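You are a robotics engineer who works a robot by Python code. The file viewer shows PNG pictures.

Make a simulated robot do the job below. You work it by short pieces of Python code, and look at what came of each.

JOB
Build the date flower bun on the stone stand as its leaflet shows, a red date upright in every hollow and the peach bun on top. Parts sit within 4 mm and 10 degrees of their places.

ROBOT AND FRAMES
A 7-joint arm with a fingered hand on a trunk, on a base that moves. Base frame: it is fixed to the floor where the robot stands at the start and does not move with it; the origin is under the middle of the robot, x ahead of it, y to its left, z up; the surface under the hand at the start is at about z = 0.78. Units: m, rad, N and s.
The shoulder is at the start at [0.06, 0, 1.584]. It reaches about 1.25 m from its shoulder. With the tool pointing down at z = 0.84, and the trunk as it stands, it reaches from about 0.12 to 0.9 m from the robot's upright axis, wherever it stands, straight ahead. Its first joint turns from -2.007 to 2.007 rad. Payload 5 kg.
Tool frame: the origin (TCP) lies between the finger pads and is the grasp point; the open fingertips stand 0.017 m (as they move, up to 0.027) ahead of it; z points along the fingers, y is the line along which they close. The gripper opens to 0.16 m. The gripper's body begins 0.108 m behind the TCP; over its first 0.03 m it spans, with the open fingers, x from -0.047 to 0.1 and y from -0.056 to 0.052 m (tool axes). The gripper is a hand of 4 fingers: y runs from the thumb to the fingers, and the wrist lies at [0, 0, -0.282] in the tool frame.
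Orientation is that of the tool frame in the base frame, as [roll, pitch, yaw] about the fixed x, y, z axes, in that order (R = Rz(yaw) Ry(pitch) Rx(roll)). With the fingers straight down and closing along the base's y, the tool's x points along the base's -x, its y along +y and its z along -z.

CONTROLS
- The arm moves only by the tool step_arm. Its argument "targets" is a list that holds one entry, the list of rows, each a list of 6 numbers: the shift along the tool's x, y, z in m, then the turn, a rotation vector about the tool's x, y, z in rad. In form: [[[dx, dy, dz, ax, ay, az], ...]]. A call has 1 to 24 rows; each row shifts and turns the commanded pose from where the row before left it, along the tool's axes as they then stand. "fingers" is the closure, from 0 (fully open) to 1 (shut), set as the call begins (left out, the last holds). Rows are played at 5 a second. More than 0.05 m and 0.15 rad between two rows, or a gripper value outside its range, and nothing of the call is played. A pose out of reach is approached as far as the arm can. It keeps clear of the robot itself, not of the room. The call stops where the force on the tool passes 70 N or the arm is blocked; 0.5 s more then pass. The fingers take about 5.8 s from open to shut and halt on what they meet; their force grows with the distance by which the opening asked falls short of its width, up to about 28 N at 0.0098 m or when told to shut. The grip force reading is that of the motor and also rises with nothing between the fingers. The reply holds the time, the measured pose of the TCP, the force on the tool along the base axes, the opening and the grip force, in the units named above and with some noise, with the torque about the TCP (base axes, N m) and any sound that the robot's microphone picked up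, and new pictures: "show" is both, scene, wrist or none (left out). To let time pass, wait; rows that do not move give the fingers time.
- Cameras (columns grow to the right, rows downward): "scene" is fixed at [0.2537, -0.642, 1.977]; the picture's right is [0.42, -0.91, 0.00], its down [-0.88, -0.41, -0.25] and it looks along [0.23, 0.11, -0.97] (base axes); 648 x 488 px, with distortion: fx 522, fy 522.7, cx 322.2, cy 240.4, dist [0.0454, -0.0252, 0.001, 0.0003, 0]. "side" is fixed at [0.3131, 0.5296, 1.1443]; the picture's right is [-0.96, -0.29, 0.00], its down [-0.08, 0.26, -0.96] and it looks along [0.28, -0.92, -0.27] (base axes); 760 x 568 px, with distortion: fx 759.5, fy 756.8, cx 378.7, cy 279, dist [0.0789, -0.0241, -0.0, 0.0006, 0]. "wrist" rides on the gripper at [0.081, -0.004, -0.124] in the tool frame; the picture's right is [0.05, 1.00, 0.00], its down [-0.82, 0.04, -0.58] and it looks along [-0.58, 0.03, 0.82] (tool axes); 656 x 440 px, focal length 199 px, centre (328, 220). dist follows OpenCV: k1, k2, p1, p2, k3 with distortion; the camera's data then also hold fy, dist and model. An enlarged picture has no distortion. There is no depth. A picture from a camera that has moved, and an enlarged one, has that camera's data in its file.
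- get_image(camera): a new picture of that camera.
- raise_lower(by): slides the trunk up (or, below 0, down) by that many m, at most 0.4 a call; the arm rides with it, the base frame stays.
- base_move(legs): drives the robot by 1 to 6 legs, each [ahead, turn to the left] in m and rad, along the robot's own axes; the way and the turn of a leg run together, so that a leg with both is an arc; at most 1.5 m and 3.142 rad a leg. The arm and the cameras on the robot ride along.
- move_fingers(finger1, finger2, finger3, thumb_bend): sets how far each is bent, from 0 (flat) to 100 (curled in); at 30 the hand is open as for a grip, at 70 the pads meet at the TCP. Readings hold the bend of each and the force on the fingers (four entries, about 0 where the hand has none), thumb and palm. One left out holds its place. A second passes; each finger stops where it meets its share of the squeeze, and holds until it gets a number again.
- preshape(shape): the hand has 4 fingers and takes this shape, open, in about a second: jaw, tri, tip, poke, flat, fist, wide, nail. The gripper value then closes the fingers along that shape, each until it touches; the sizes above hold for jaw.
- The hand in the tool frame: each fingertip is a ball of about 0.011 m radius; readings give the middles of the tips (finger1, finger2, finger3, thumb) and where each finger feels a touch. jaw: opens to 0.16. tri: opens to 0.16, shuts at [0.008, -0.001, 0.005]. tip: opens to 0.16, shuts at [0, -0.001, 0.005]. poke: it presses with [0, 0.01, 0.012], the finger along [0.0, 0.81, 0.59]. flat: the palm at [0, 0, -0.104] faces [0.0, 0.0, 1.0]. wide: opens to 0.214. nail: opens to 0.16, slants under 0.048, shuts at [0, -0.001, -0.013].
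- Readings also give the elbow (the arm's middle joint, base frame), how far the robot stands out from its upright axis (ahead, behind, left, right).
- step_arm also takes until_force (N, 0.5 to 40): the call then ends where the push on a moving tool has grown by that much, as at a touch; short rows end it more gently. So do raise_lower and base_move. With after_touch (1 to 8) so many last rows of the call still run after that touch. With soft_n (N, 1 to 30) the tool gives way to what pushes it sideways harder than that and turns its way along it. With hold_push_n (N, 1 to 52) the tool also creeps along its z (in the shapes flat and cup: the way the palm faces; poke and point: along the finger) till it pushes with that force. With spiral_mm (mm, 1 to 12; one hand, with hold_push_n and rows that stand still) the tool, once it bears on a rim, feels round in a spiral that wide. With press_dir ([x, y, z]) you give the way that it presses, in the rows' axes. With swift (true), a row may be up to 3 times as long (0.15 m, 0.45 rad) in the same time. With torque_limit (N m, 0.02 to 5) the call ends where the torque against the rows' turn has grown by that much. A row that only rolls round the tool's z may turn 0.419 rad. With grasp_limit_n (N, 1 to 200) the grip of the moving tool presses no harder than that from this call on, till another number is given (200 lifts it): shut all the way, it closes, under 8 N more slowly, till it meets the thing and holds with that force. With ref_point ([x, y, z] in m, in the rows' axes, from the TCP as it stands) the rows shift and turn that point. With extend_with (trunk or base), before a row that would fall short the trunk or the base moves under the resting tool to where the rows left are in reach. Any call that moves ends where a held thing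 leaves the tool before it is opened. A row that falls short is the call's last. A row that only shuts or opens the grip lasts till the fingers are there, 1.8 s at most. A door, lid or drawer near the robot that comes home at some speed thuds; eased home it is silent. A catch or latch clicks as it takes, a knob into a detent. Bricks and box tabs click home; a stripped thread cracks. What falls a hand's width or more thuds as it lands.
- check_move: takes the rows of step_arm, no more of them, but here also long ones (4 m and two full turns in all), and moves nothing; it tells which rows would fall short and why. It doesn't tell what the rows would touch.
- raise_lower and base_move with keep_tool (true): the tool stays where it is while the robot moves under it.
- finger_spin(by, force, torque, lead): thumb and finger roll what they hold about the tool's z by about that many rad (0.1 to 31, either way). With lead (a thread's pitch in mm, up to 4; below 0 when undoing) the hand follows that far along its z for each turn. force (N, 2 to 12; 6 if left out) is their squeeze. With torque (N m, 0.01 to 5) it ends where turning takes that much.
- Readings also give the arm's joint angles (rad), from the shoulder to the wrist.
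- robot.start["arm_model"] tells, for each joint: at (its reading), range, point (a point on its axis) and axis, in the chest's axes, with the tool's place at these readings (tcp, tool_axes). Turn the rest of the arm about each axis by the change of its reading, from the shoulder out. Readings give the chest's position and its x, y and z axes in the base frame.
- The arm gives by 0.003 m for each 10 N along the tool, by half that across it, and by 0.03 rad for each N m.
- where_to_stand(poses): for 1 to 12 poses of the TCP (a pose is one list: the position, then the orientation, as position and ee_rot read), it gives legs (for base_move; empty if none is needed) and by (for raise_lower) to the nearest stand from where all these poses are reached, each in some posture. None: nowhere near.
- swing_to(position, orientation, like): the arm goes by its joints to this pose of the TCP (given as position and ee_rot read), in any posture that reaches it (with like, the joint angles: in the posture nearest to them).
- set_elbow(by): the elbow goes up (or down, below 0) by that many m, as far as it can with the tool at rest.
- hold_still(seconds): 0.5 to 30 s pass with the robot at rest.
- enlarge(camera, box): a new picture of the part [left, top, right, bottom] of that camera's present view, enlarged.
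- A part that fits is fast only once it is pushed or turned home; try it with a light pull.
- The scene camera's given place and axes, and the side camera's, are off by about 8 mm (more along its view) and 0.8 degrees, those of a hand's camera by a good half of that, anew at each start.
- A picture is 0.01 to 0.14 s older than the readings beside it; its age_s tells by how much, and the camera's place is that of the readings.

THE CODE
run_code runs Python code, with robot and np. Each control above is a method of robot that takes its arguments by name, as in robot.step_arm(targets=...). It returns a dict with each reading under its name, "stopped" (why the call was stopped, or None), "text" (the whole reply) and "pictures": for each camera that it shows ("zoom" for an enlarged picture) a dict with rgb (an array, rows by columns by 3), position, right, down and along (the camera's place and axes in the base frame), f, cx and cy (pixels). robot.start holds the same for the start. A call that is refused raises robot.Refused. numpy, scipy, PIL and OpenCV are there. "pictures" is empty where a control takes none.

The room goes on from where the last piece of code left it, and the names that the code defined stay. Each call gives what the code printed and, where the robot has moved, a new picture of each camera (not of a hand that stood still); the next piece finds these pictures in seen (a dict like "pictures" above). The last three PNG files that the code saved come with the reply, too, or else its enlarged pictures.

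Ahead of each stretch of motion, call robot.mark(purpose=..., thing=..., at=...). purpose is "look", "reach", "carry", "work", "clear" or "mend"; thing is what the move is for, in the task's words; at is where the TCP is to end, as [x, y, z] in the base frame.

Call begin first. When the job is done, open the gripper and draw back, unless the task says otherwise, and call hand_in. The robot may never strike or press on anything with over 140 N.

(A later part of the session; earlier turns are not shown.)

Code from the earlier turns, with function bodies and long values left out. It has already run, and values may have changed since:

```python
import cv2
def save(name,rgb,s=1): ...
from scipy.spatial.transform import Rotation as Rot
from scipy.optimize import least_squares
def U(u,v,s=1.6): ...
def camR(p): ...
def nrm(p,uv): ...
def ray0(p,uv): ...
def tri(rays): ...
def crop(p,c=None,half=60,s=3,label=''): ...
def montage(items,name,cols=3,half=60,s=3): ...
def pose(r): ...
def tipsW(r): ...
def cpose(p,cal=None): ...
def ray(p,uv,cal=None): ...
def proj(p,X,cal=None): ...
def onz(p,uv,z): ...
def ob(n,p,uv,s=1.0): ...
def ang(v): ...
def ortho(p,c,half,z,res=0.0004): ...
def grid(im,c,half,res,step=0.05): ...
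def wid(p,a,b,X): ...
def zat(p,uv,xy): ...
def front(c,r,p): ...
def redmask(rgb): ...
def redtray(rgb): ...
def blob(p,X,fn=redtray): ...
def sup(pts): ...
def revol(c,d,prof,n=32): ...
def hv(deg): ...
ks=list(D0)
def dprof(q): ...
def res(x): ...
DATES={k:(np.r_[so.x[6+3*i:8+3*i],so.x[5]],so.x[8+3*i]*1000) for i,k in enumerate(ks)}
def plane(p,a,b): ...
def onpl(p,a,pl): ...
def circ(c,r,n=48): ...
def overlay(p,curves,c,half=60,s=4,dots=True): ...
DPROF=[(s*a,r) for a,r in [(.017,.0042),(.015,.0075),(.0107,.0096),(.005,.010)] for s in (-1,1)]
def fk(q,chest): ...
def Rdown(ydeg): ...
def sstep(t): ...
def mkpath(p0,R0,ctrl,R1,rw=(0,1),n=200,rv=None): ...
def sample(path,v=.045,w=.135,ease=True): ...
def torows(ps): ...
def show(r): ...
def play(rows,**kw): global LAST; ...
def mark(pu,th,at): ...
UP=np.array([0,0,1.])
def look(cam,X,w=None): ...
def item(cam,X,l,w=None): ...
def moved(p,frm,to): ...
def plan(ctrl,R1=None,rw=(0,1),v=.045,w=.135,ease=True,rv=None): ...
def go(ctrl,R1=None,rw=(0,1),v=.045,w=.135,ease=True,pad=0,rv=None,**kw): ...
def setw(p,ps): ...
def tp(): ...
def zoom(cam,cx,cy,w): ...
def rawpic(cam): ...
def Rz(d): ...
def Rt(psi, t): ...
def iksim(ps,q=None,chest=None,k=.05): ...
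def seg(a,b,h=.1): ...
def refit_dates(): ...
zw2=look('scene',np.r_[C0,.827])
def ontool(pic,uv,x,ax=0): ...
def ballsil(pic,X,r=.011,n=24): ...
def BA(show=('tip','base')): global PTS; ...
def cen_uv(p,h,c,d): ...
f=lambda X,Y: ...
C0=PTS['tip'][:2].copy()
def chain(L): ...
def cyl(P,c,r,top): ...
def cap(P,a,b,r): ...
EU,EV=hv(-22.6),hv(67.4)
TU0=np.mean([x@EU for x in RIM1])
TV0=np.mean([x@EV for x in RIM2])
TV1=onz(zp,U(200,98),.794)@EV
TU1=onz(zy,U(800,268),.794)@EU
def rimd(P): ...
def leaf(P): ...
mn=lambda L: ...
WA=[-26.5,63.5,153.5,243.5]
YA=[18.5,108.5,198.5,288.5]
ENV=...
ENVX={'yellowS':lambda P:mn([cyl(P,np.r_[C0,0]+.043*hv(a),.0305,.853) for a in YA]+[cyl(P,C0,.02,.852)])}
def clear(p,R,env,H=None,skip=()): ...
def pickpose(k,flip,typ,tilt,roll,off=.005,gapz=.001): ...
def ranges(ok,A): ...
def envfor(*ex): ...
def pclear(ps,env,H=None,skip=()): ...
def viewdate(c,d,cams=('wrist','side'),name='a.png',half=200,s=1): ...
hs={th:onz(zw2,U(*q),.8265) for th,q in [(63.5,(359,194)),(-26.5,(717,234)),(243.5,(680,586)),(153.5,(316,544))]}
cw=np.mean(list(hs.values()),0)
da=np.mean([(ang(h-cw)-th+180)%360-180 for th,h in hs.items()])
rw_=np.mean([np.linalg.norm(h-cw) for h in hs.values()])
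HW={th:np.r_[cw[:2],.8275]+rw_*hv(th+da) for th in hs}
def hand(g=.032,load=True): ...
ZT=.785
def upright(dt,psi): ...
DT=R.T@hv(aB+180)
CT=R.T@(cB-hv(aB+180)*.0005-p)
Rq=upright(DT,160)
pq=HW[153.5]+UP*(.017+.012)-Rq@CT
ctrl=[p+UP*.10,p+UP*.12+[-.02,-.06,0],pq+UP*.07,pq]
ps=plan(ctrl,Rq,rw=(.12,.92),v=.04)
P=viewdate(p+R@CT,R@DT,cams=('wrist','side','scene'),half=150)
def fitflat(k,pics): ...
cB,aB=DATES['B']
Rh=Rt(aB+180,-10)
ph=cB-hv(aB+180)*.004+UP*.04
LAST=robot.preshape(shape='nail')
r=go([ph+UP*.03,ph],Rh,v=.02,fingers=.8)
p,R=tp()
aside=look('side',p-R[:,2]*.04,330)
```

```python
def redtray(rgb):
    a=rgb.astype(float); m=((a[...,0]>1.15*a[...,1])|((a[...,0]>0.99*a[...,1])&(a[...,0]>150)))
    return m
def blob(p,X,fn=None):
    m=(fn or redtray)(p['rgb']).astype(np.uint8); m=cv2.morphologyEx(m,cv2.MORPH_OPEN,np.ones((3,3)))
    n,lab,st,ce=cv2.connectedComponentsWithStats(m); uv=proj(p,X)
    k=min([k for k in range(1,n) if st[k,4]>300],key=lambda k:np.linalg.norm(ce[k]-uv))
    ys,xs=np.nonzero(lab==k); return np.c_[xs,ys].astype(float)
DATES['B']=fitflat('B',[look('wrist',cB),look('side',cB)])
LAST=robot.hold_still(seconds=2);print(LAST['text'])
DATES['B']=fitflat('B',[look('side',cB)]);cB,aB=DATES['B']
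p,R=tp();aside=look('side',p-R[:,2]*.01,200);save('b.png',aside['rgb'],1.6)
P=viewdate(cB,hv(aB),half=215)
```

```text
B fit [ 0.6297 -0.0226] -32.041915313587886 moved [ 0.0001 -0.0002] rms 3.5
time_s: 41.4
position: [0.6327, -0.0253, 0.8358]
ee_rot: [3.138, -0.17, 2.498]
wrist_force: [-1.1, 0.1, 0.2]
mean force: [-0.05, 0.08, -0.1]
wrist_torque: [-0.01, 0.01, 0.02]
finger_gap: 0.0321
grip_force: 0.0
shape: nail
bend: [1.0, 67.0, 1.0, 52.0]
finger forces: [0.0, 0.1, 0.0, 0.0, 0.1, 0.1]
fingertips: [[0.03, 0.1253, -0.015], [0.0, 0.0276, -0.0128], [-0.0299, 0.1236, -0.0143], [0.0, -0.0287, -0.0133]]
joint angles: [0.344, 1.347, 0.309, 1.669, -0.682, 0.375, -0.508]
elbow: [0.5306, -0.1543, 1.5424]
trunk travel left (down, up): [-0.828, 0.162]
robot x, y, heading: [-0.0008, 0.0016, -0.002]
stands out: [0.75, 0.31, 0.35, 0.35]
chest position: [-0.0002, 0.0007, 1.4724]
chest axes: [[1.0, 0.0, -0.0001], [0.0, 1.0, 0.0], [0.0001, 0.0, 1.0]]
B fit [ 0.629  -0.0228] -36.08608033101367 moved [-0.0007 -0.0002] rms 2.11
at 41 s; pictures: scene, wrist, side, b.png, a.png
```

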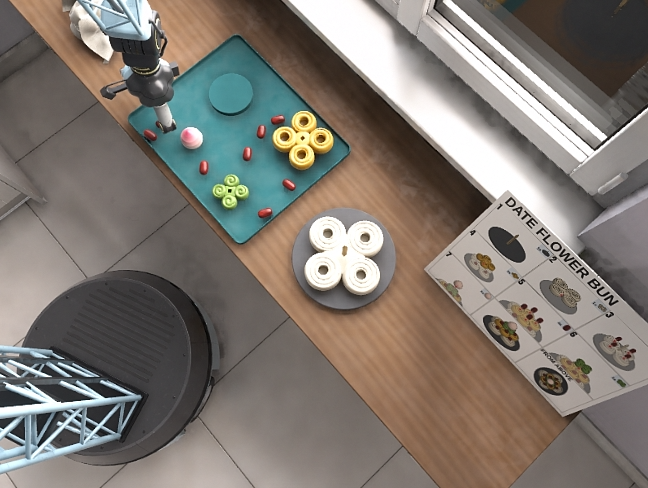

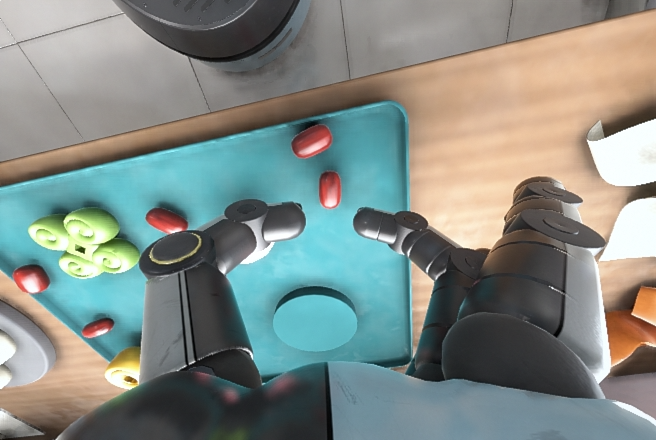

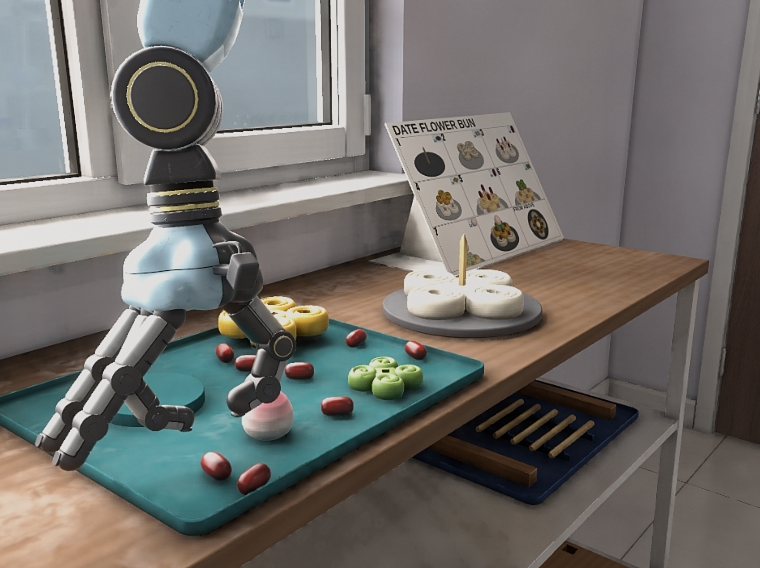

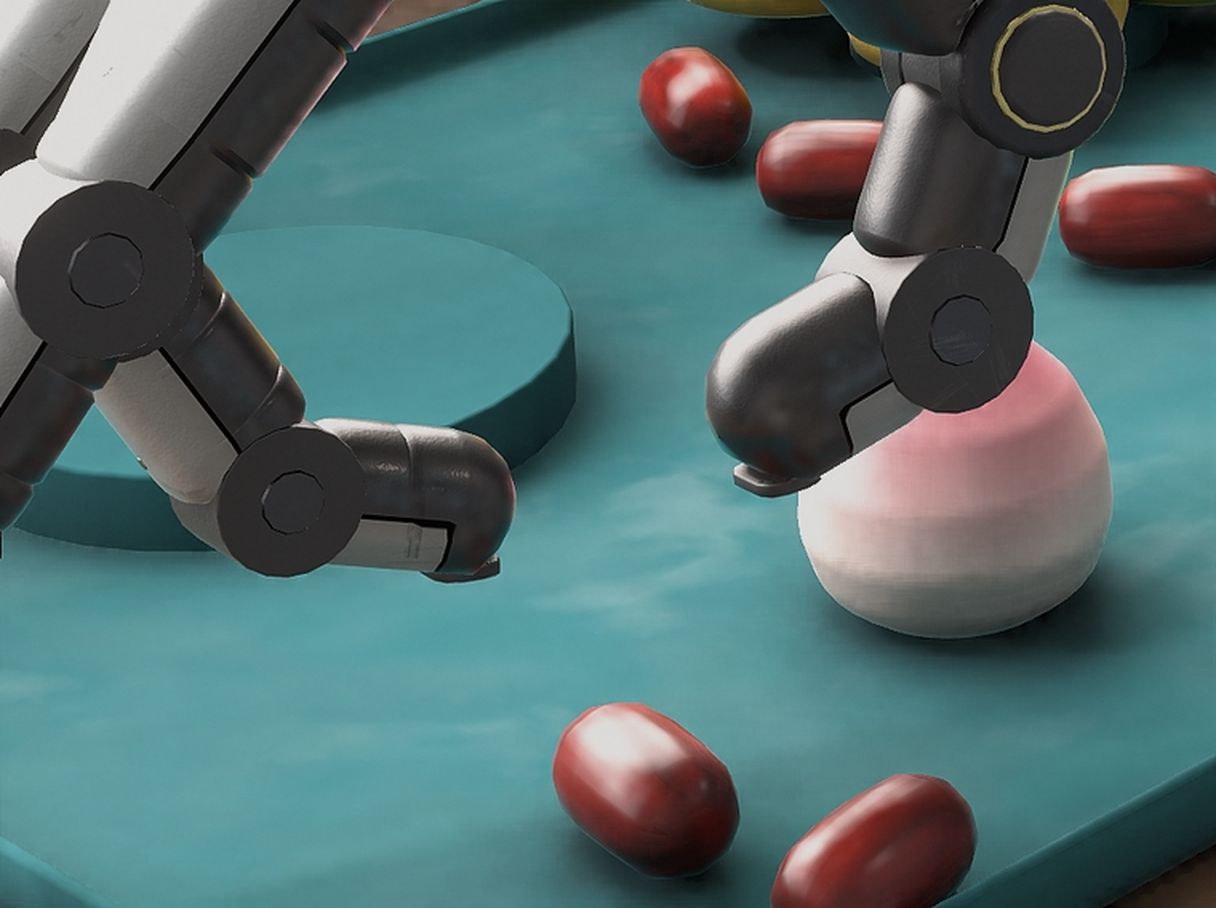

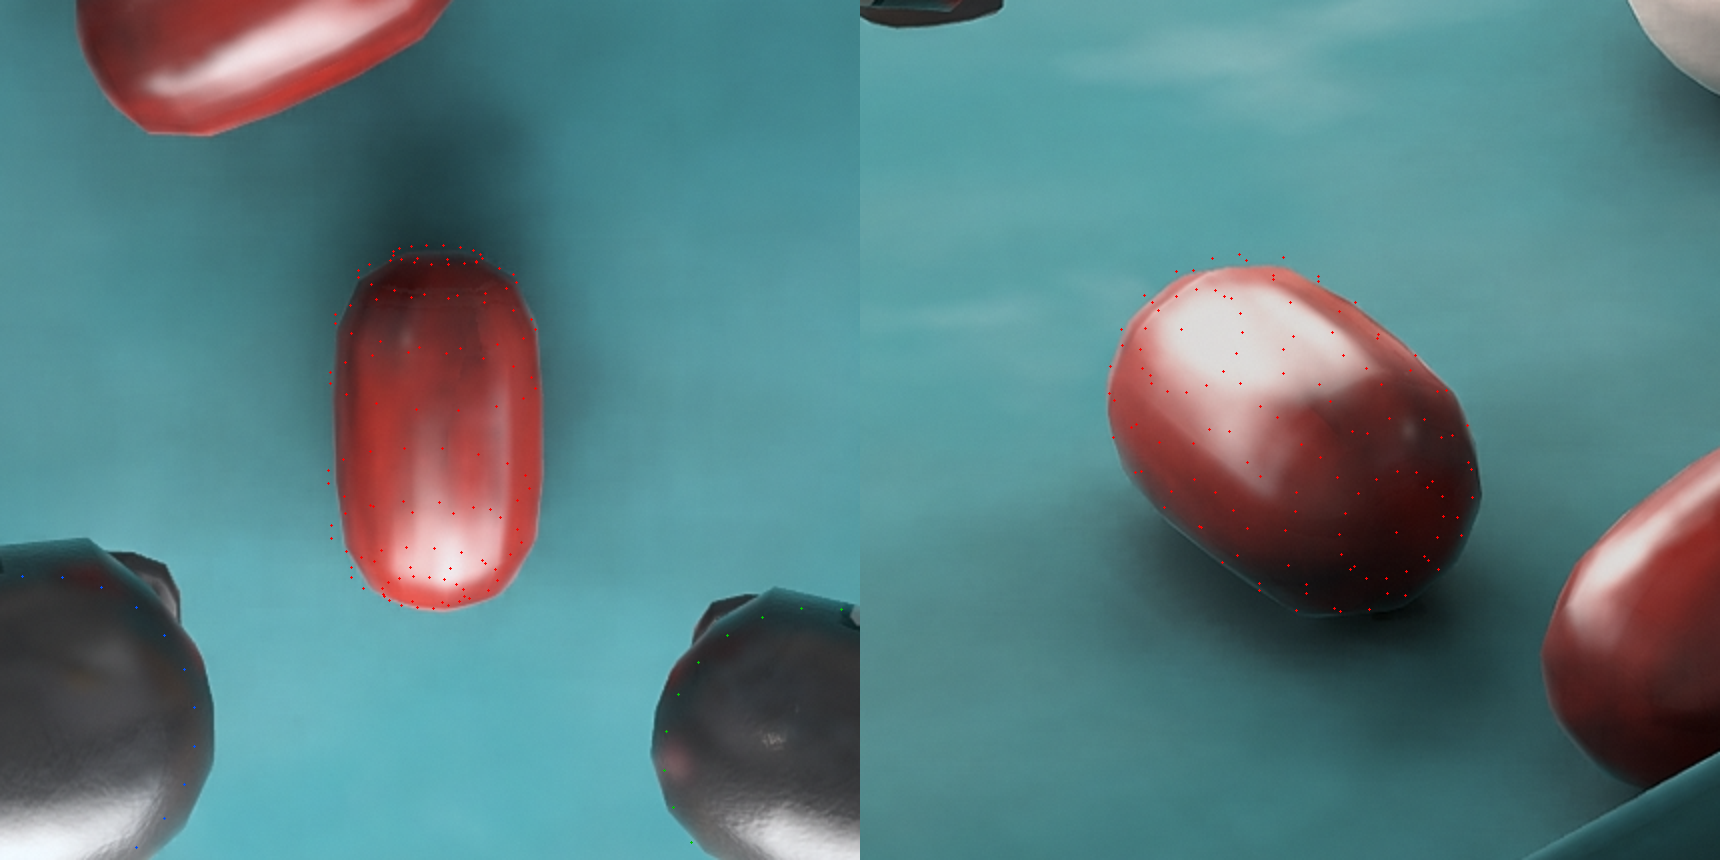

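```python
for n,uv,x in [('f2 dip',(293,502),.013),('f2 nail front',(499,572),0),('f2 nail near',(470,581),.007),('f2 ball',(452,497),0),('th dip',(962,330),.015),('th 1',(1052,68),.017),('th nail front',(735,483),0),('th nail near',(770,497),.0077),('th ball',(783,403),0),('f1 pip',(105,270),.043)]:
    print(n,ontool(aside,U(*uv),x))
def handn(g=.032,load=True):
    s=(g-.032)/2
    H={'f2':np.r_[chain([(0,.035,-.107,.0135),(0,.071+s*.3,-.056,.0145),(0,.054+s,-.019,.0135)]),[[x,.054+s+dy,-.019+dz,.002] for x in(-.011,.011) for dy,dz in((0,.011),(.011,0),(-.011,0),(0,-.011))]],
       'f2t':np.r_[chain([(0,.054+s,-.019,.0115),(0,.028+s,-.0128,.011)]),[[x,y+s,-.0005,.001] for x in(-.006,.006) for y in(.019,.03)]],
       'th':np.r_[chain([(0,-.0355,-.1045,.017),(0,-.068-s*.4,-.062,.018),(0,-.053-s,-.025,.015)]),[[x,-.053-s+dy,-.025+dz,.002] for x in(-.013,.013) for dy,dz in((0,.012),(.012,0),(-.012,0),(0,-.012))]],
       'tht':np.r_[chain([(0,-.053-s,-.025,.013),(0,-.029-s,-.0133,.0125)]),[[x,y-s,.0005,.001] for x in(-.007,.007) for y in(-.019,-.031)]],
       'palm':np.r_[np.array([(x,y,z,.02) for x in(-.03,0,.03) for y in(-.037,0,.035) for z in(-.125,-.15)]),[[-.055,y,z,.005] for y in(-.01,.01) for z in(-.12,-.14)]],
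       'cam':chain([(.05,-.005,-.135,.01),(.094,-.005,-.137,.019)]),
       'wrist':chain([(0,0,-.17,.035),(0,0,-.22,.05),(0,0,-.282,.072)])}
    for n,x in(('f1',.03),('f3',-.03)): H[n]=np.r_[chain([(x,.035,-.107,.0135),(x,.079,-.062,.015),(x,.107,-.032,.014),(x,.125,-.015,.0115)]),[[x,.115,-.007,.0115] if load else [x,.125,-.015,.0115]]]
    return H
HAND=handn();PIN=np.array([0,-.0005,-.013])
TE=TU0-.02
def floor(P):
    u=P@EU;v=P@EV;on=(u>TU0)&(u<TU1)&(v>TV0)&(v<TV1)
    return P[:,2]-np.where(on,ZT,.7825)
ENV['floor']=floor
for k in ks:
    env={e:f for e,f in ENV.items() if e!='d'+k and not(e=='yellow' and k in'EFG')}
    for flip in(0,1):
        o=[]
        for tilt,roll in((0,2),(0,6),(8,4),(8,8)):
            p,R,dt,ct=pickpose(k,flip,'L',tilt,roll,gapz=0);c=clear(p,R,env,skip=('floor',));c2=clear(p,R,{e:f for e,f in env.items() if e!='floor'});o.append('%5.1f %s/%s (%4.1f)'%(c2[0]*1000,c2[1],c2[2],c[0]*1000))
        print(k,flip,'psi %4.0f'%(ang(R[:,0])%360),' | '.join('%-26s'%x for x in o))
print('          ',' '.join('%4.0f'%x for x in range(-130,70,10)))
for rr,zz,AA,ex in((.06,.843,WA,'w'),(.043,.869,YA,'wy')):
  for th in AA:
    env={e:f for e,f in {**ENV,**{e:f for e,f in ENVX.items() if e[0] in ex}}.items() if e!=ex[-1]+'%d'%th and not(ex=='wy' and e=='yellow') and e[0]!='d'}
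    for tilt in(4,10,16):
        o=[]
        for dl in range(-130,70,10):
            R=Rt(th+dl+180,tilt-90);p=np.r_[C0,zz]+rr*hv(th)+.007*hv(th+dl)-R@PIN;c=clear(p,R,env,skip=('whiteS','yellowS'));o.append(c[0]*1000)
        print('%6.1f %3d'%(th,tilt),' '.join('%4.0f'%x for x in o))
```

```text
f2 dip [ 0.013   0.0505 -0.0192]
f2 nail front [0.     0.0182 0.0027]
f2 nail near [0.007  0.0251 0.0005]
f2 ball [ 0.      0.0236 -0.01  ]
th dip [ 0.015  -0.052  -0.0189]
th 1 [ 0.017  -0.071  -0.0555]
th nail front [ 0.     -0.0195 -0.0006]
th nail near [ 0.0077 -0.0214  0.0004]
th ball [ 0.     -0.0286 -0.0107]
f1 pip [ 0.043   0.0799 -0.0641]
A 0 psi  259 -13.0 tht/dB (-13.0)       | -13.4 tht/dB (-13.4)       | -12.3 tht/dB (-12.3)       | -12.8 tht/dB (-12.8)      
A 1 psi   79 -10.7 f2t/dB (-10.7)       |  -6.6 f2t/dB (-6.6)        |  -7.9 f2t/dB (-7.9)        |  -3.7 f2t/dB (-3.7)       
B 0 psi  143   8.3 f2/rim ( 4.6)        |   8.4 th/peach ( 8.4)      |  10.7 th/peach ( 6.4)      |  10.0 th/peach ( 8.3)     
B 1 psi  323  -6.0 f1/peach (-6.0)      |  -1.7 f1/peach (-1.7)      |  -7.2 f1/peach (-7.2)      |  -2.7 f1/peach (-2.7)     
C 0 psi  202  -3.8 f3/rim (-3.8)        |  -0.9 th/green (-0.9)      |  -1.5 th/green (-1.5)      |  -2.7 th/green (-2.7)     
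C 1 psi   22  -6.9 f1/dD (-6.9)         |  -2.0 f1/dD (-2.0)         |  -6.2 f1/dD (-6.2)         |  -0.7 f1/dD (-0.7)        
D 0 psi  198 -24.3 f3/peach (-24.3)     | -18.4 f3/peach (-18.4)     | -19.1 f3/peach (-19.1)     | -10.0 f3/peach (-10.0)    
D 1 psi   18 -18.5 f1/yellow (-18.5)    | -16.3 f3/yellow (-16.3)    | -17.9 f1/yellow (-17.9)    | -15.0 f1/yellow (-15.0)   
E 0 psi  194   1.1 f1/peach ( 1.1)      |   3.2 th/riserY ( 3.2)     |   1.6 f1/peach ( 1.6)      |   2.3 th/riserY ( 2.3)    
E 1 psi   14 -10.9 f3/riserY (-10.9)    |  -0.8 f3/riserY (-0.8)     |  -1.2 f1/riserY (-1.2)     |   4.4 f1/riserY ( 4.4)    
F 0 psi  130  -8.3 f1/riserW (-8.3)     |  -0.4 f1/riserW (-0.4)     |  -6.6 f1/riserW (-6.6)     |   1.7 f1/riserW ( 1.7)    
F 1 psi  310 -10.8 f1/riserY (-10.8)    |  -0.8 f1/riserY (-0.8)     |  -9.0 f1/riserY (-9.0)     |   1.0 f1/riserY ( 1.0)    
G 0 psi  257   5.9 f2/rim ( 2.1)        |   9.0 f3/dH ( 9.0)         |   7.9 f2/rim ( 6.4)        |  12.2 f2/rim ( 8.3)       
G 1 psi   77 -10.9 f1/riserY (-10.9)    |  -0.8 f1/riserY (-0.8)     |  -9.1 f1/riserY (-9.1)     |   1.0 f1/riserY ( 1.0)    
H 0 psi  133  -7.5 f1/green (-7.5)      |  -6.4 f1/green (-6.4)      |  -6.7 f1/green (-6.7)      |  -4.6 tht/rim (-4.6)      
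H 1 psi  313  -8.4 f1/stand (-8.4)      |  -0.9 f2t/rim (-0.9)       |  -6.6 f1/stand (-6.6)      |  -0.7 f2t/rim (-0.7)      
           -130 -120 -110 -100  -90  -80  -70  -60  -50  -40  -30  -20  -10    0   10   20   30   40   50   60
 -26.5   4  -25  -21  -19  -12  -14  -17  -58  -58  -39  -46  -72  -72  -72  -72  -72  -72  -72  -70  -38  -27
 -26.5  10  -15  -17  -17  -10   -9  -10  -43  -73  -46  -44  -72  -72  -72  -72  -72  -72  -72  -67  -36  -25
 -26.5  16   -8  -16  -17  -10   -3   -6  -28  -65  -56  -39  -68  -72  -72  -72  -72  -72  -72  -62  -31  -23
  63.5   4  -39  -21  -44  -59  -66  -65  -56  -39  -14  -32  -35  -35  -35  -16   -7  -15  -15  -21  -26  -27
  63.5  10  -52  -18  -41  -56  -63  -62  -53  -36  -11   -6   -7   -7   -7    4    4    3  -10  -20  -24  -25
  63.5  16  -57  -16  -35  -50  -57  -56  -47  -30   -6    1    1    5    5    5    5    4   -8  -19  -23  -23
 153.5   4  -33  -35  -34  -12  -14  -15  -14   -0    1    1    1    2    2    2    2    1  -12  -21  -26  -27
 153.5  10  -15  -17  -17  -10   -9  -10   -5    1    1    1    1    4    4    4    4    3  -10  -20  -24  -25
 153.5  16   -8  -16  -17  -10   -3   -6   -3    1    1    1    1    5    5    5    5    4   -8  -19  -23  -23
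 243.5   4  -25  -21  -19  -12  -14  -14   -7    1    1    1    1    2    2    2    2   -3  -42  -77  -59  -49
 243.5  10  -15  -17  -17  -10   -9  -10   -5    1    1    1    1    4    4    4    4    3  -27  -61  -67  -55
 243.5  16   -8  -16  -17  -10   -3   -6   -3    1    1    1    1    5    5    5    5    4  -10  -44  -74  -63
  18.5   4  -15  -11  -40  -77  -53  -35  -61  -72  -72  -72  -72  -72  -56  -27    7    3    3   -3  -10  -13
  18.5  10  -10   -9  -25  -61  -65  -34  -58  -72  -72  -72  -72  -72  -53  -25    8    2    2   -2  -10  -12
  18.5  16   -5   -9  -16  -45  -76  -50  -51  -64  -64  -64  -64  -63  -46  -19    9    2    2   -2  -10  -12
 108.5   4  -35  -29  -16  -12   -6  -13  -14  -13   -7    1    1    2   11   13    7    3    3   -3  -10  -13
 108.5  10  -31  -26  -16  -12   -5  -10  -12  -12   -6    1    1    4   12   14    8    2    2   -2  -10  -12
 108.5  16  -24  -19  -16  -12   -6   -8  -11  -11   -6    2    2    5   13   14    9    2    2   -2  -10  -12
 198.5   4  -15  -11  -16  -12   -6  -13  -14  -13   -7    1    1    2   11   13    7    3    3   -3  -10  -13
 198.5  10  -10   -9  -16  -12   -5  -10  -12  -12   -6    1    1    4   12   14    8    2    2   -2  -10  -12
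 198.5  16   -5   -9  -16  -12   -6   -8  -11  -11   -6    2    2    5   13   14    9    2    2   -2  -10  -12
 288.5   4  -15  -11  -16  -12   -6  -13  -14  -13   -7    1    1  -37  -74  -56  -47  -57  -72  -72  -72  -72
 288.5  10  -10   -9  -16  -12   -5  -10  -12  -12   -6    1    1  -22  -59  -66  -51  -54  -72  -72  -72  -72
 288.5  16   -5   -9  -16  -12   -6   -8  -11  -11   -6    2    2   -7  -42  -74  -61  -47  -63  -64  -64  -64
at 41 s; pictures: none, as the robot has not moved
```

```python
LAST=robot.move_fingers(finger2=62,finger3=100,thumb_bend=62);print(LAST['text'])
p,R=tp();aside=look('side',p-R[:,2]*.03,260);save('b.png',aside['rgb'],1.6)
```

```text
time_s: 42.7
position: [0.6327, -0.0253, 0.8358]
ee_rot: [3.138, -0.17, 2.498]
wrist_force: [0.0, 0.8, 0.5]
mean force: [0.1, 0.1, -0.05]
wrist_torque: [0.02, -0.01, 0.01]
finger_gap: 0.1364
grip_force: 0.0
shape: fingers
bend: [1.0, 69.0, 13.0, 58.0]
finger forces: [0.0, 0.1, 0.0, 0.0, 0.1, 0.0]
fingertips: [[0.03, 0.1253, -0.015], [-0.0009, 0.0217, -0.0094], [-0.03, 0.1111, -0.005], [0.0004, -0.0232, -0.0092]]
joint angles: [0.344, 1.347, 0.309, 1.669, -0.682, 0.375, -0.51]
elbow: [0.5306, -0.1543, 1.5424]
trunk travel left (down, up): [-0.828, 0.162]
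robot x, y, heading: [-0.0008, 0.0016, -0.002]
stands out: [0.74, 0.31, 0.35, 0.35]
chest position: [-0.0002, 0.0007, 1.4724]
chest axes: [[1.0, 0.0, -0.0001], [0.0, 1.0, 0.0], [0.0001, 0.0, 1.0]]
at 43 s; pictures: scene, wrist, side, b.png
```

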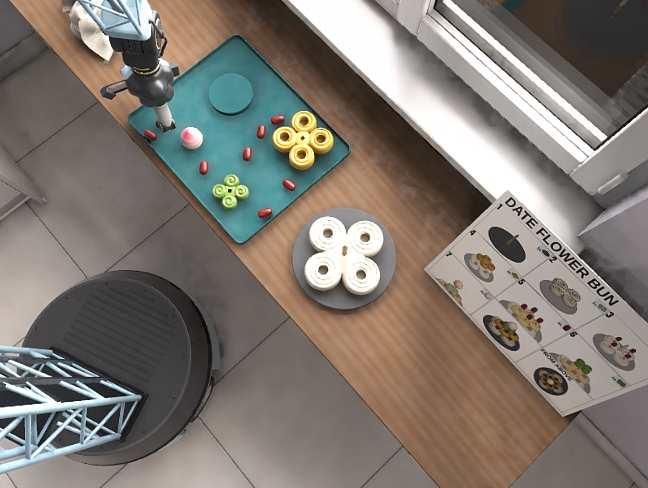

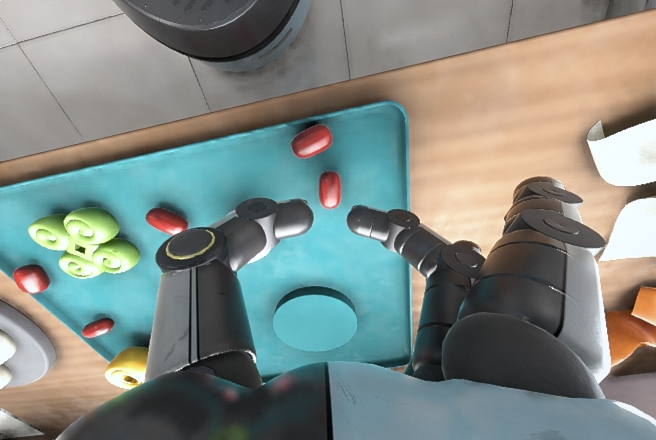

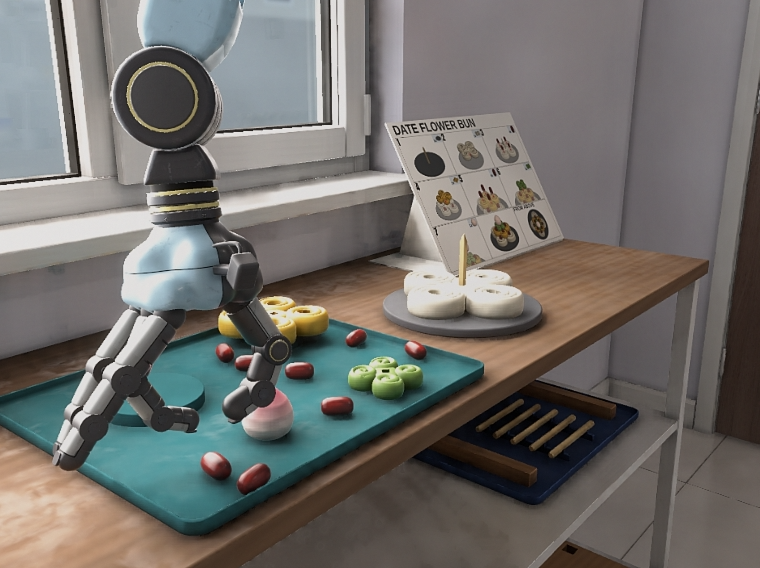

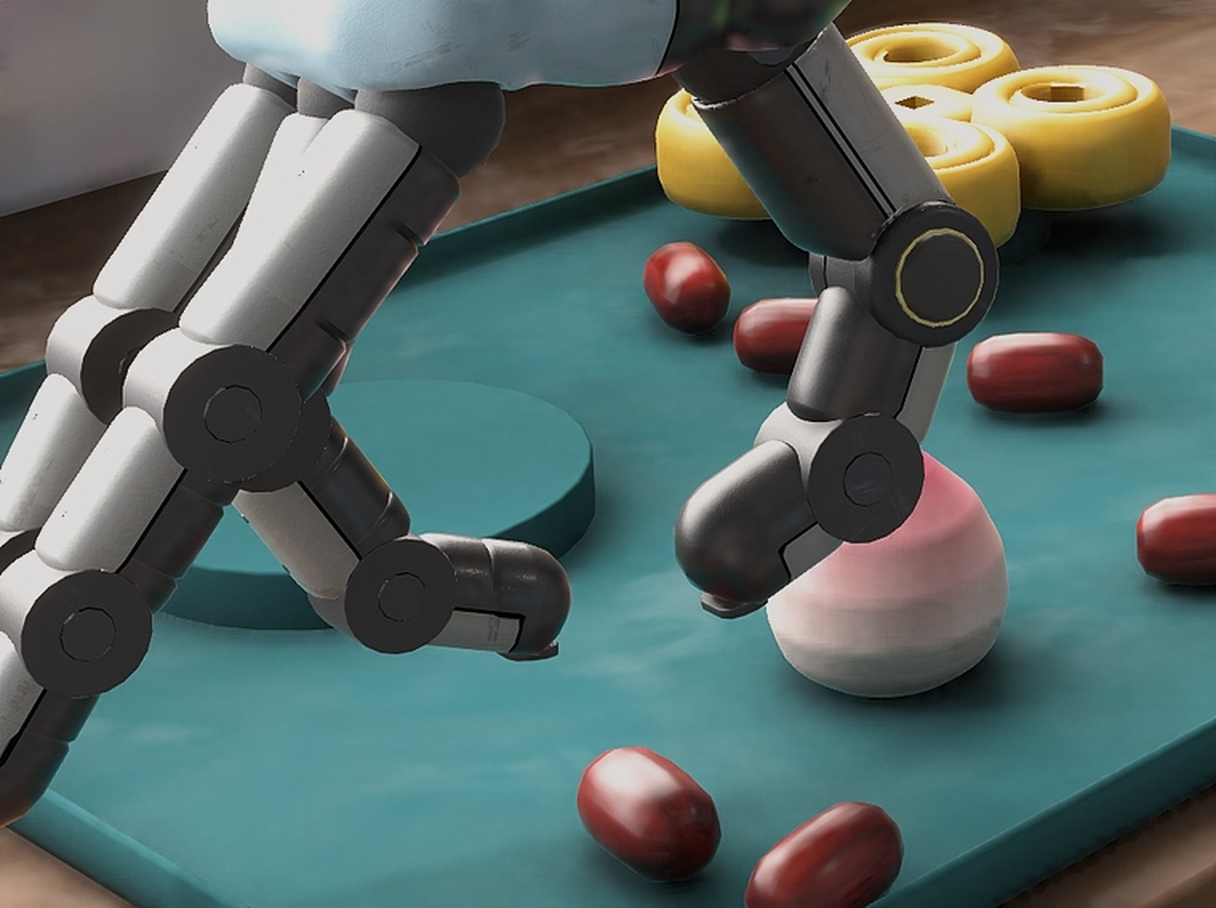

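```python
for i in range(6):
    LAST=robot.hold_still(seconds=1.5);print(LAST['time_s'],LAST['bend'],LAST['fingertips'],LAST['finger forces'])
    if LAST['bend'][2]>=98: break
p,R=tp();aside=look('side',p-R[:,2]*.03,260);save('b.png',aside['rgb'],1.6)
```

```text
44.2 [1.0, 71.0, 27.0, 62.0] [[0.03, 0.1253, -0.015], [0.0002, 0.0157, -0.0065], [-0.0299, 0.0942, 0.0045], [0.0, -0.0186, -0.0082]] [0.0, 0.0, 0.0, 0.0, 0.0, 0.0]
45.7 [1.0, 71.0, 36.0, 62.0] [[0.03, 0.1253, -0.015], [0.0003, 0.0153, -0.0031], [-0.029, 0.0766, 0.0123], [-0.0001, -0.0174, -0.0069]] [0.0, 0.0, 0.0, 0.0, 0.0, 0.1]
47.2 [1.0, 67.0, 46.0, 62.0] [[0.03, 0.1253, -0.015], [0.0002, 0.0193, 0.0014], [-0.0304, 0.0561, 0.016], [0.0006, -0.0215, -0.0011]] [0.0, 0.1, 0.1, 0.0, 0.0, 0.0]
48.7 [1.0, 63.0, 55.0, 62.0] [[0.03, 0.1253, -0.015], [0.0004, 0.0257, 0.006], [-0.0297, 0.0346, 0.0159], [0.0002, -0.0283, 0.0038]] [0.0, 0.0, 0.0, 0.1, 0.0, 0.0]
50.2 [1.0, 63.0, 65.0, 62.0] [[0.03, 0.1253, -0.015], [0.0004, 0.0255, 0.0055], [-0.0297, 0.0161, 0.0119], [0.0002, -0.0283, 0.0038]] [0.1, 0.1, 0.0, 0.0, 0.1, 0.0]
51.7 [1.0, 63.0, 73.0, 62.0] [[0.03, 0.1253, -0.015], [0.0004, 0.0255, 0.0055], [-0.0295, 0.0002, 0.0051], [0.0002, -0.0283, 0.0038]] [0.0, 0.1, 0.0, 0.0, 0.0, 0.0]
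at 52 s; pictures: scene, wrist, side, b.png
```

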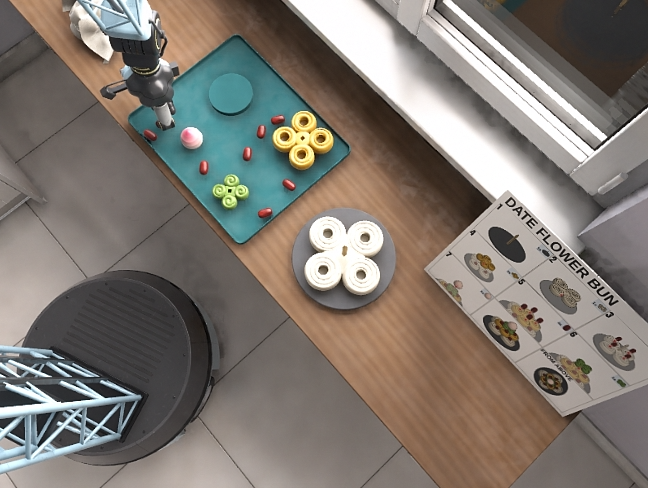

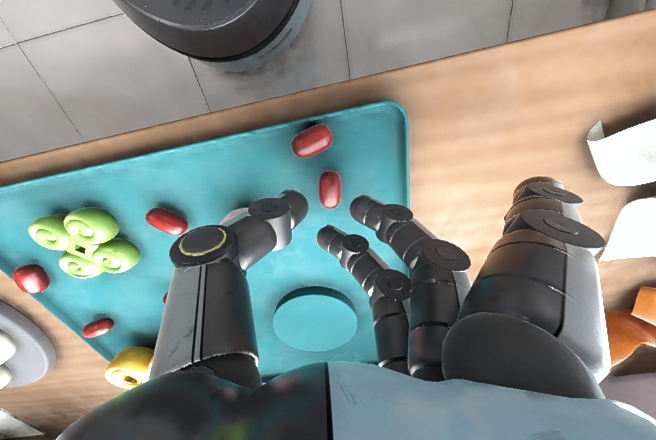

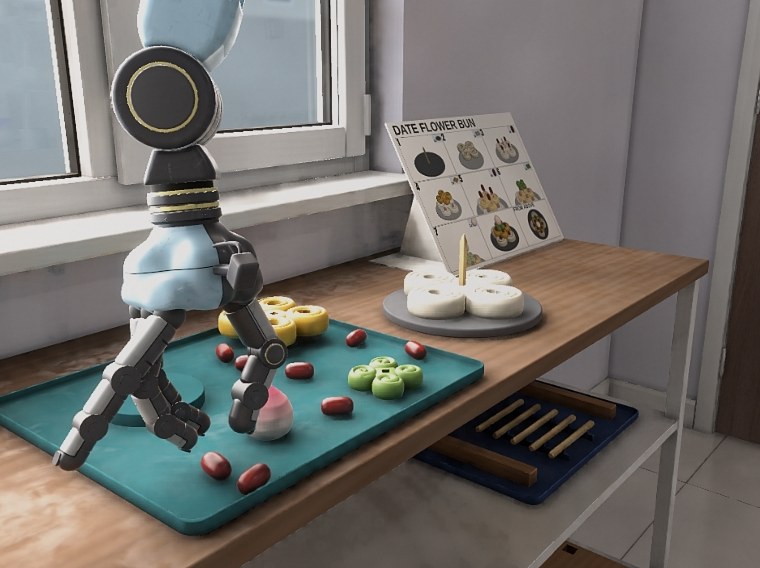

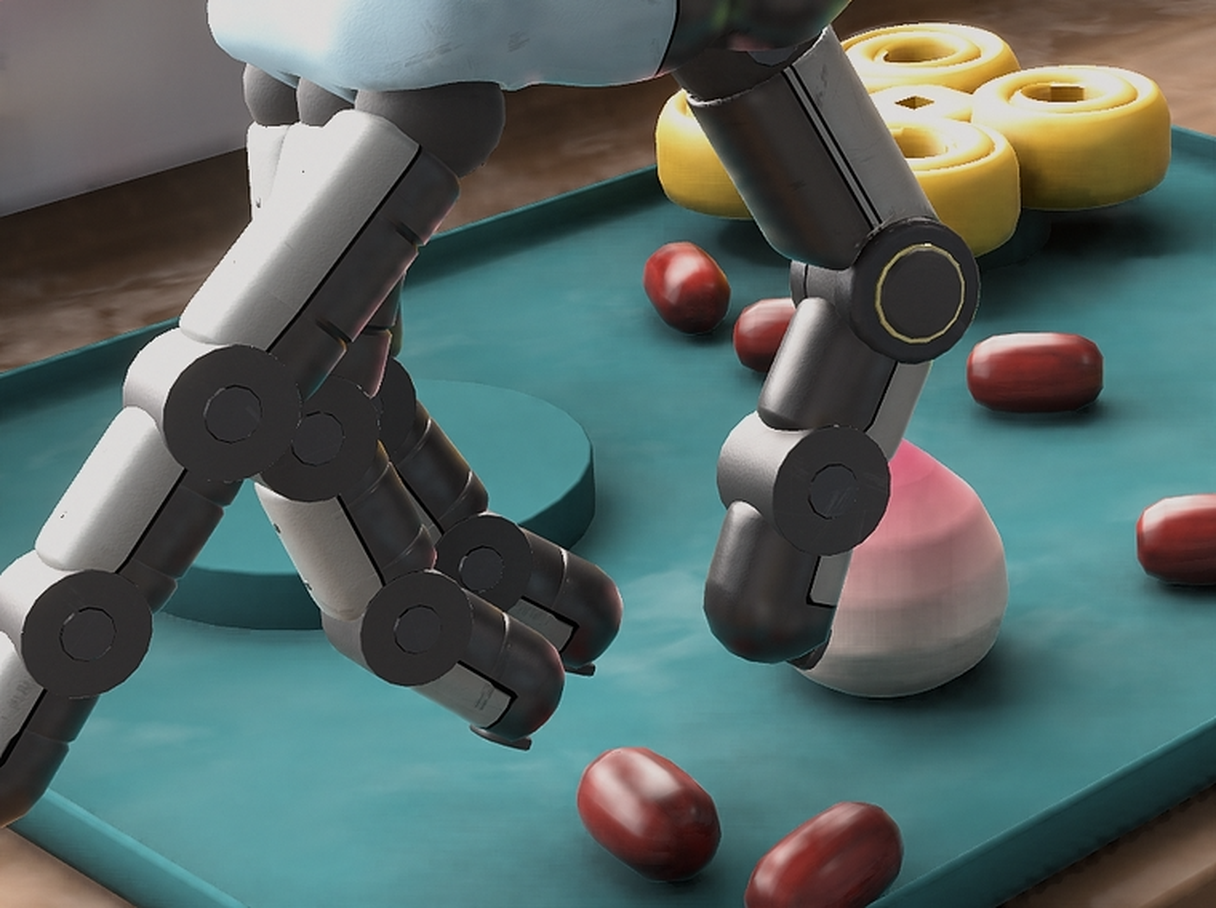

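```python
for i in range(4):
    b=LAST['bend'][2];LAST=robot.hold_still(seconds=1.5);print(LAST['time_s'],LAST['bend'],LAST['fingertips'],LAST['finger forces'])
    if LAST['bend'][2]>=98 or LAST['bend'][2]==b: break
p,R=tp();aside=look('side',p-R[:,2]*.03,260);save('b.png',aside['rgb'],1.6)
wv=zoom('wrist',340,270,300);save('a.png',wv['rgb'],1.6)
```

```text
53.2 [1.0, 63.0, 78.0, 62.0] [[0.03, 0.1253, -0.015], [0.0004, 0.0255, 0.0055], [-0.0299, -0.0114, -0.0022], [0.0002, -0.0283, 0.0038]] [0.1, 0.0, 0.0, 0.0, 0.0, 0.0]
54.7 [1.0, 63.0, 80.0, 62.0] [[0.03, 0.1253, -0.015], [0.0004, 0.0255, 0.0055], [-0.0302, -0.0138, -0.0055], [0.0, -0.0287, 0.004]] [0.0, 0.1, 0.1, 0.0, 0.0, 0.1]
56.2 [1.0, 63.0, 82.0, 62.0] [[0.03, 0.1253, -0.015], [0.0004, 0.0255, 0.0055], [-0.0302, -0.0181, -0.0097], [0.0, -0.0287, 0.004]] [0.0, 0.1, 0.1, 0.0, 0.0, 0.0]
57.7 [1.0, 63.0, 83.0, 62.0] [[0.03, 0.1253, -0.015], [0.0004, 0.0255, 0.0055], [-0.0302, -0.0203, -0.0131], [0.0, -0.0287, 0.004]] [0.0, 0.0, 0.0, 0.1, 0.0, 0.0]
at 58 s; pictures: scene, wrist, side, b.png, a.png
```

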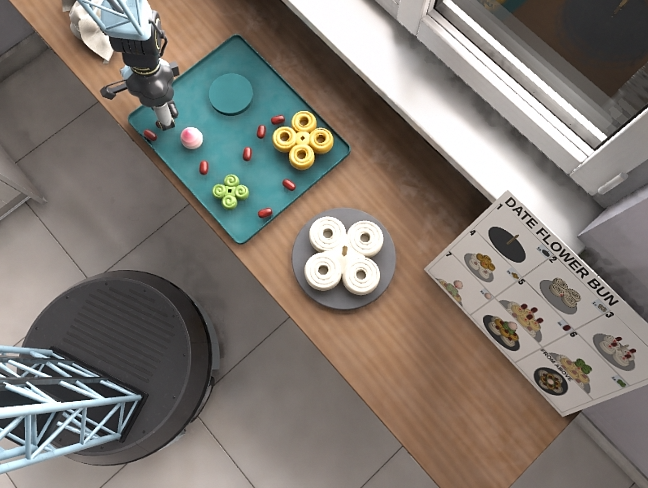

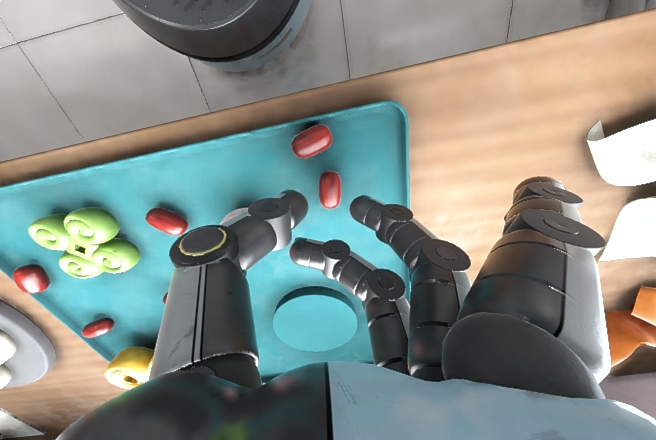

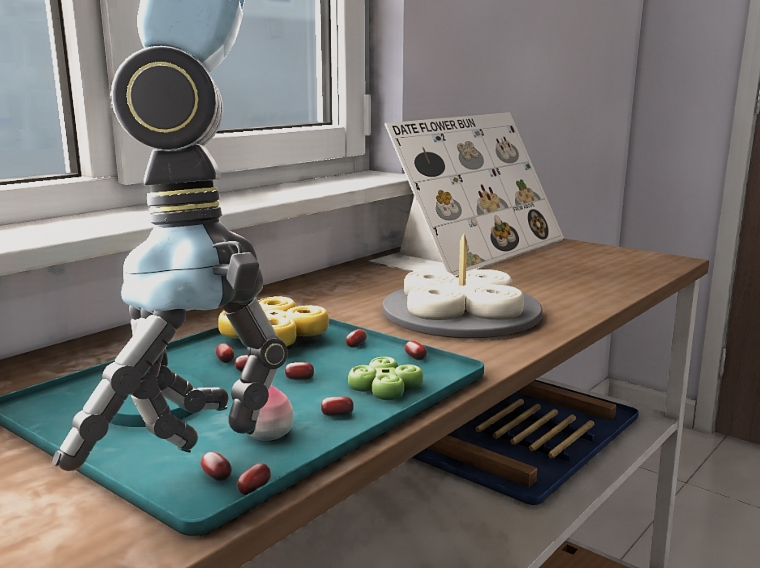

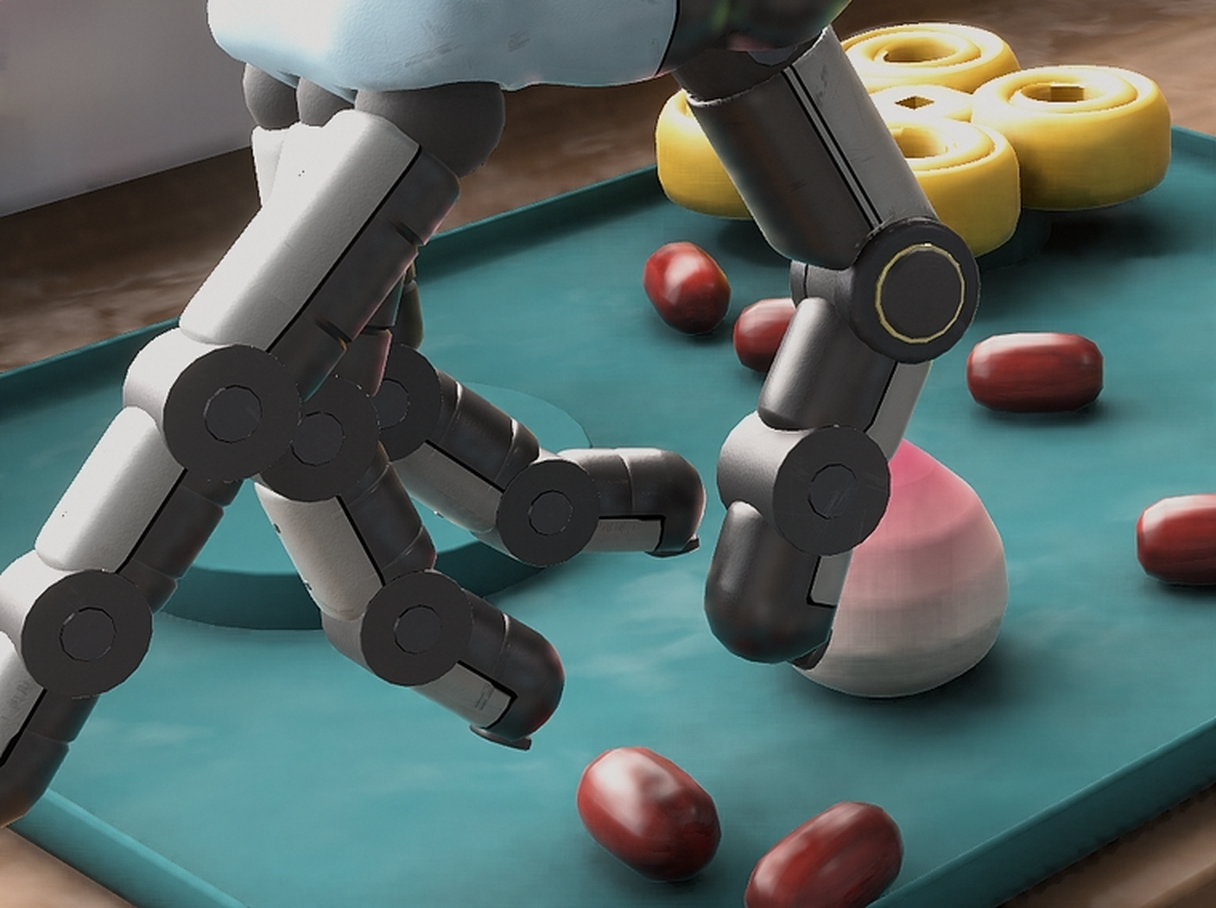

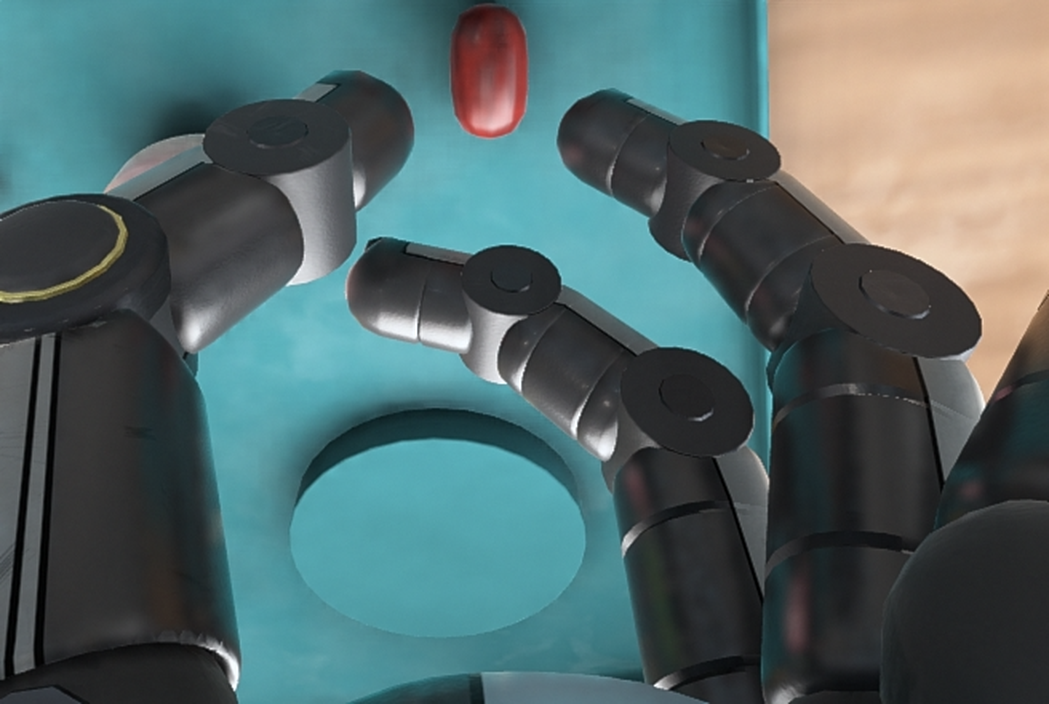

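```python
r=play([[0.]*6]*8,grasp_limit_n=12);print(LAST['time_s'],LAST['shape'],LAST['bend'],LAST['fingertips'],LAST['finger forces'])
p,R=tp();aside=look('side',p-R[:,2]*.03,260);save('b.png',aside['rgb'],1.6)
wv=zoom('wrist',340,270,300);save('a.png',wv['rgb'],1.6)
```

```text
{'stopped': None, 'time_s': 59.7, 'position': [0.6327, -0.0253, 0.8358], 'ee_rot': [3.138, -0.17, 2.498], 'wrist_force': [-0.1, 0.1, -0.7], 'wrist_torque': [0.01, 0.0, 0.01], 'finger_gap': 0.143, 'grip_force': 0.0, 'finger forces': [0.0, 0.0, 0.1, 0.0, 0.1, 0.0], 'joint angles': [0.344, 1.347, 0.309, 1.669, -0.682, 0.375, -0.51]} tips [0.0004, 0.0255, 0.0055] [0.0, -0.0287, 0.004] {'mean force': [0.0, 0.12, 0.05], "joints allow a turn about the tool's z of": [4.887, -2.793]}
59.7 fingers [1.0, 63.0, 89.0, 62.0] [[0.03, 0.1253, -0.015], [0.0004, 0.0255, 0.0055], [-0.0305, -0.0247, -0.0249], [0.0, -0.0287, 0.004]] [0.0, 0.0, 0.1, 0.0, 0.1, 0.0]
at 60 s; pictures: scene, wrist, side, b.png, a.png
```

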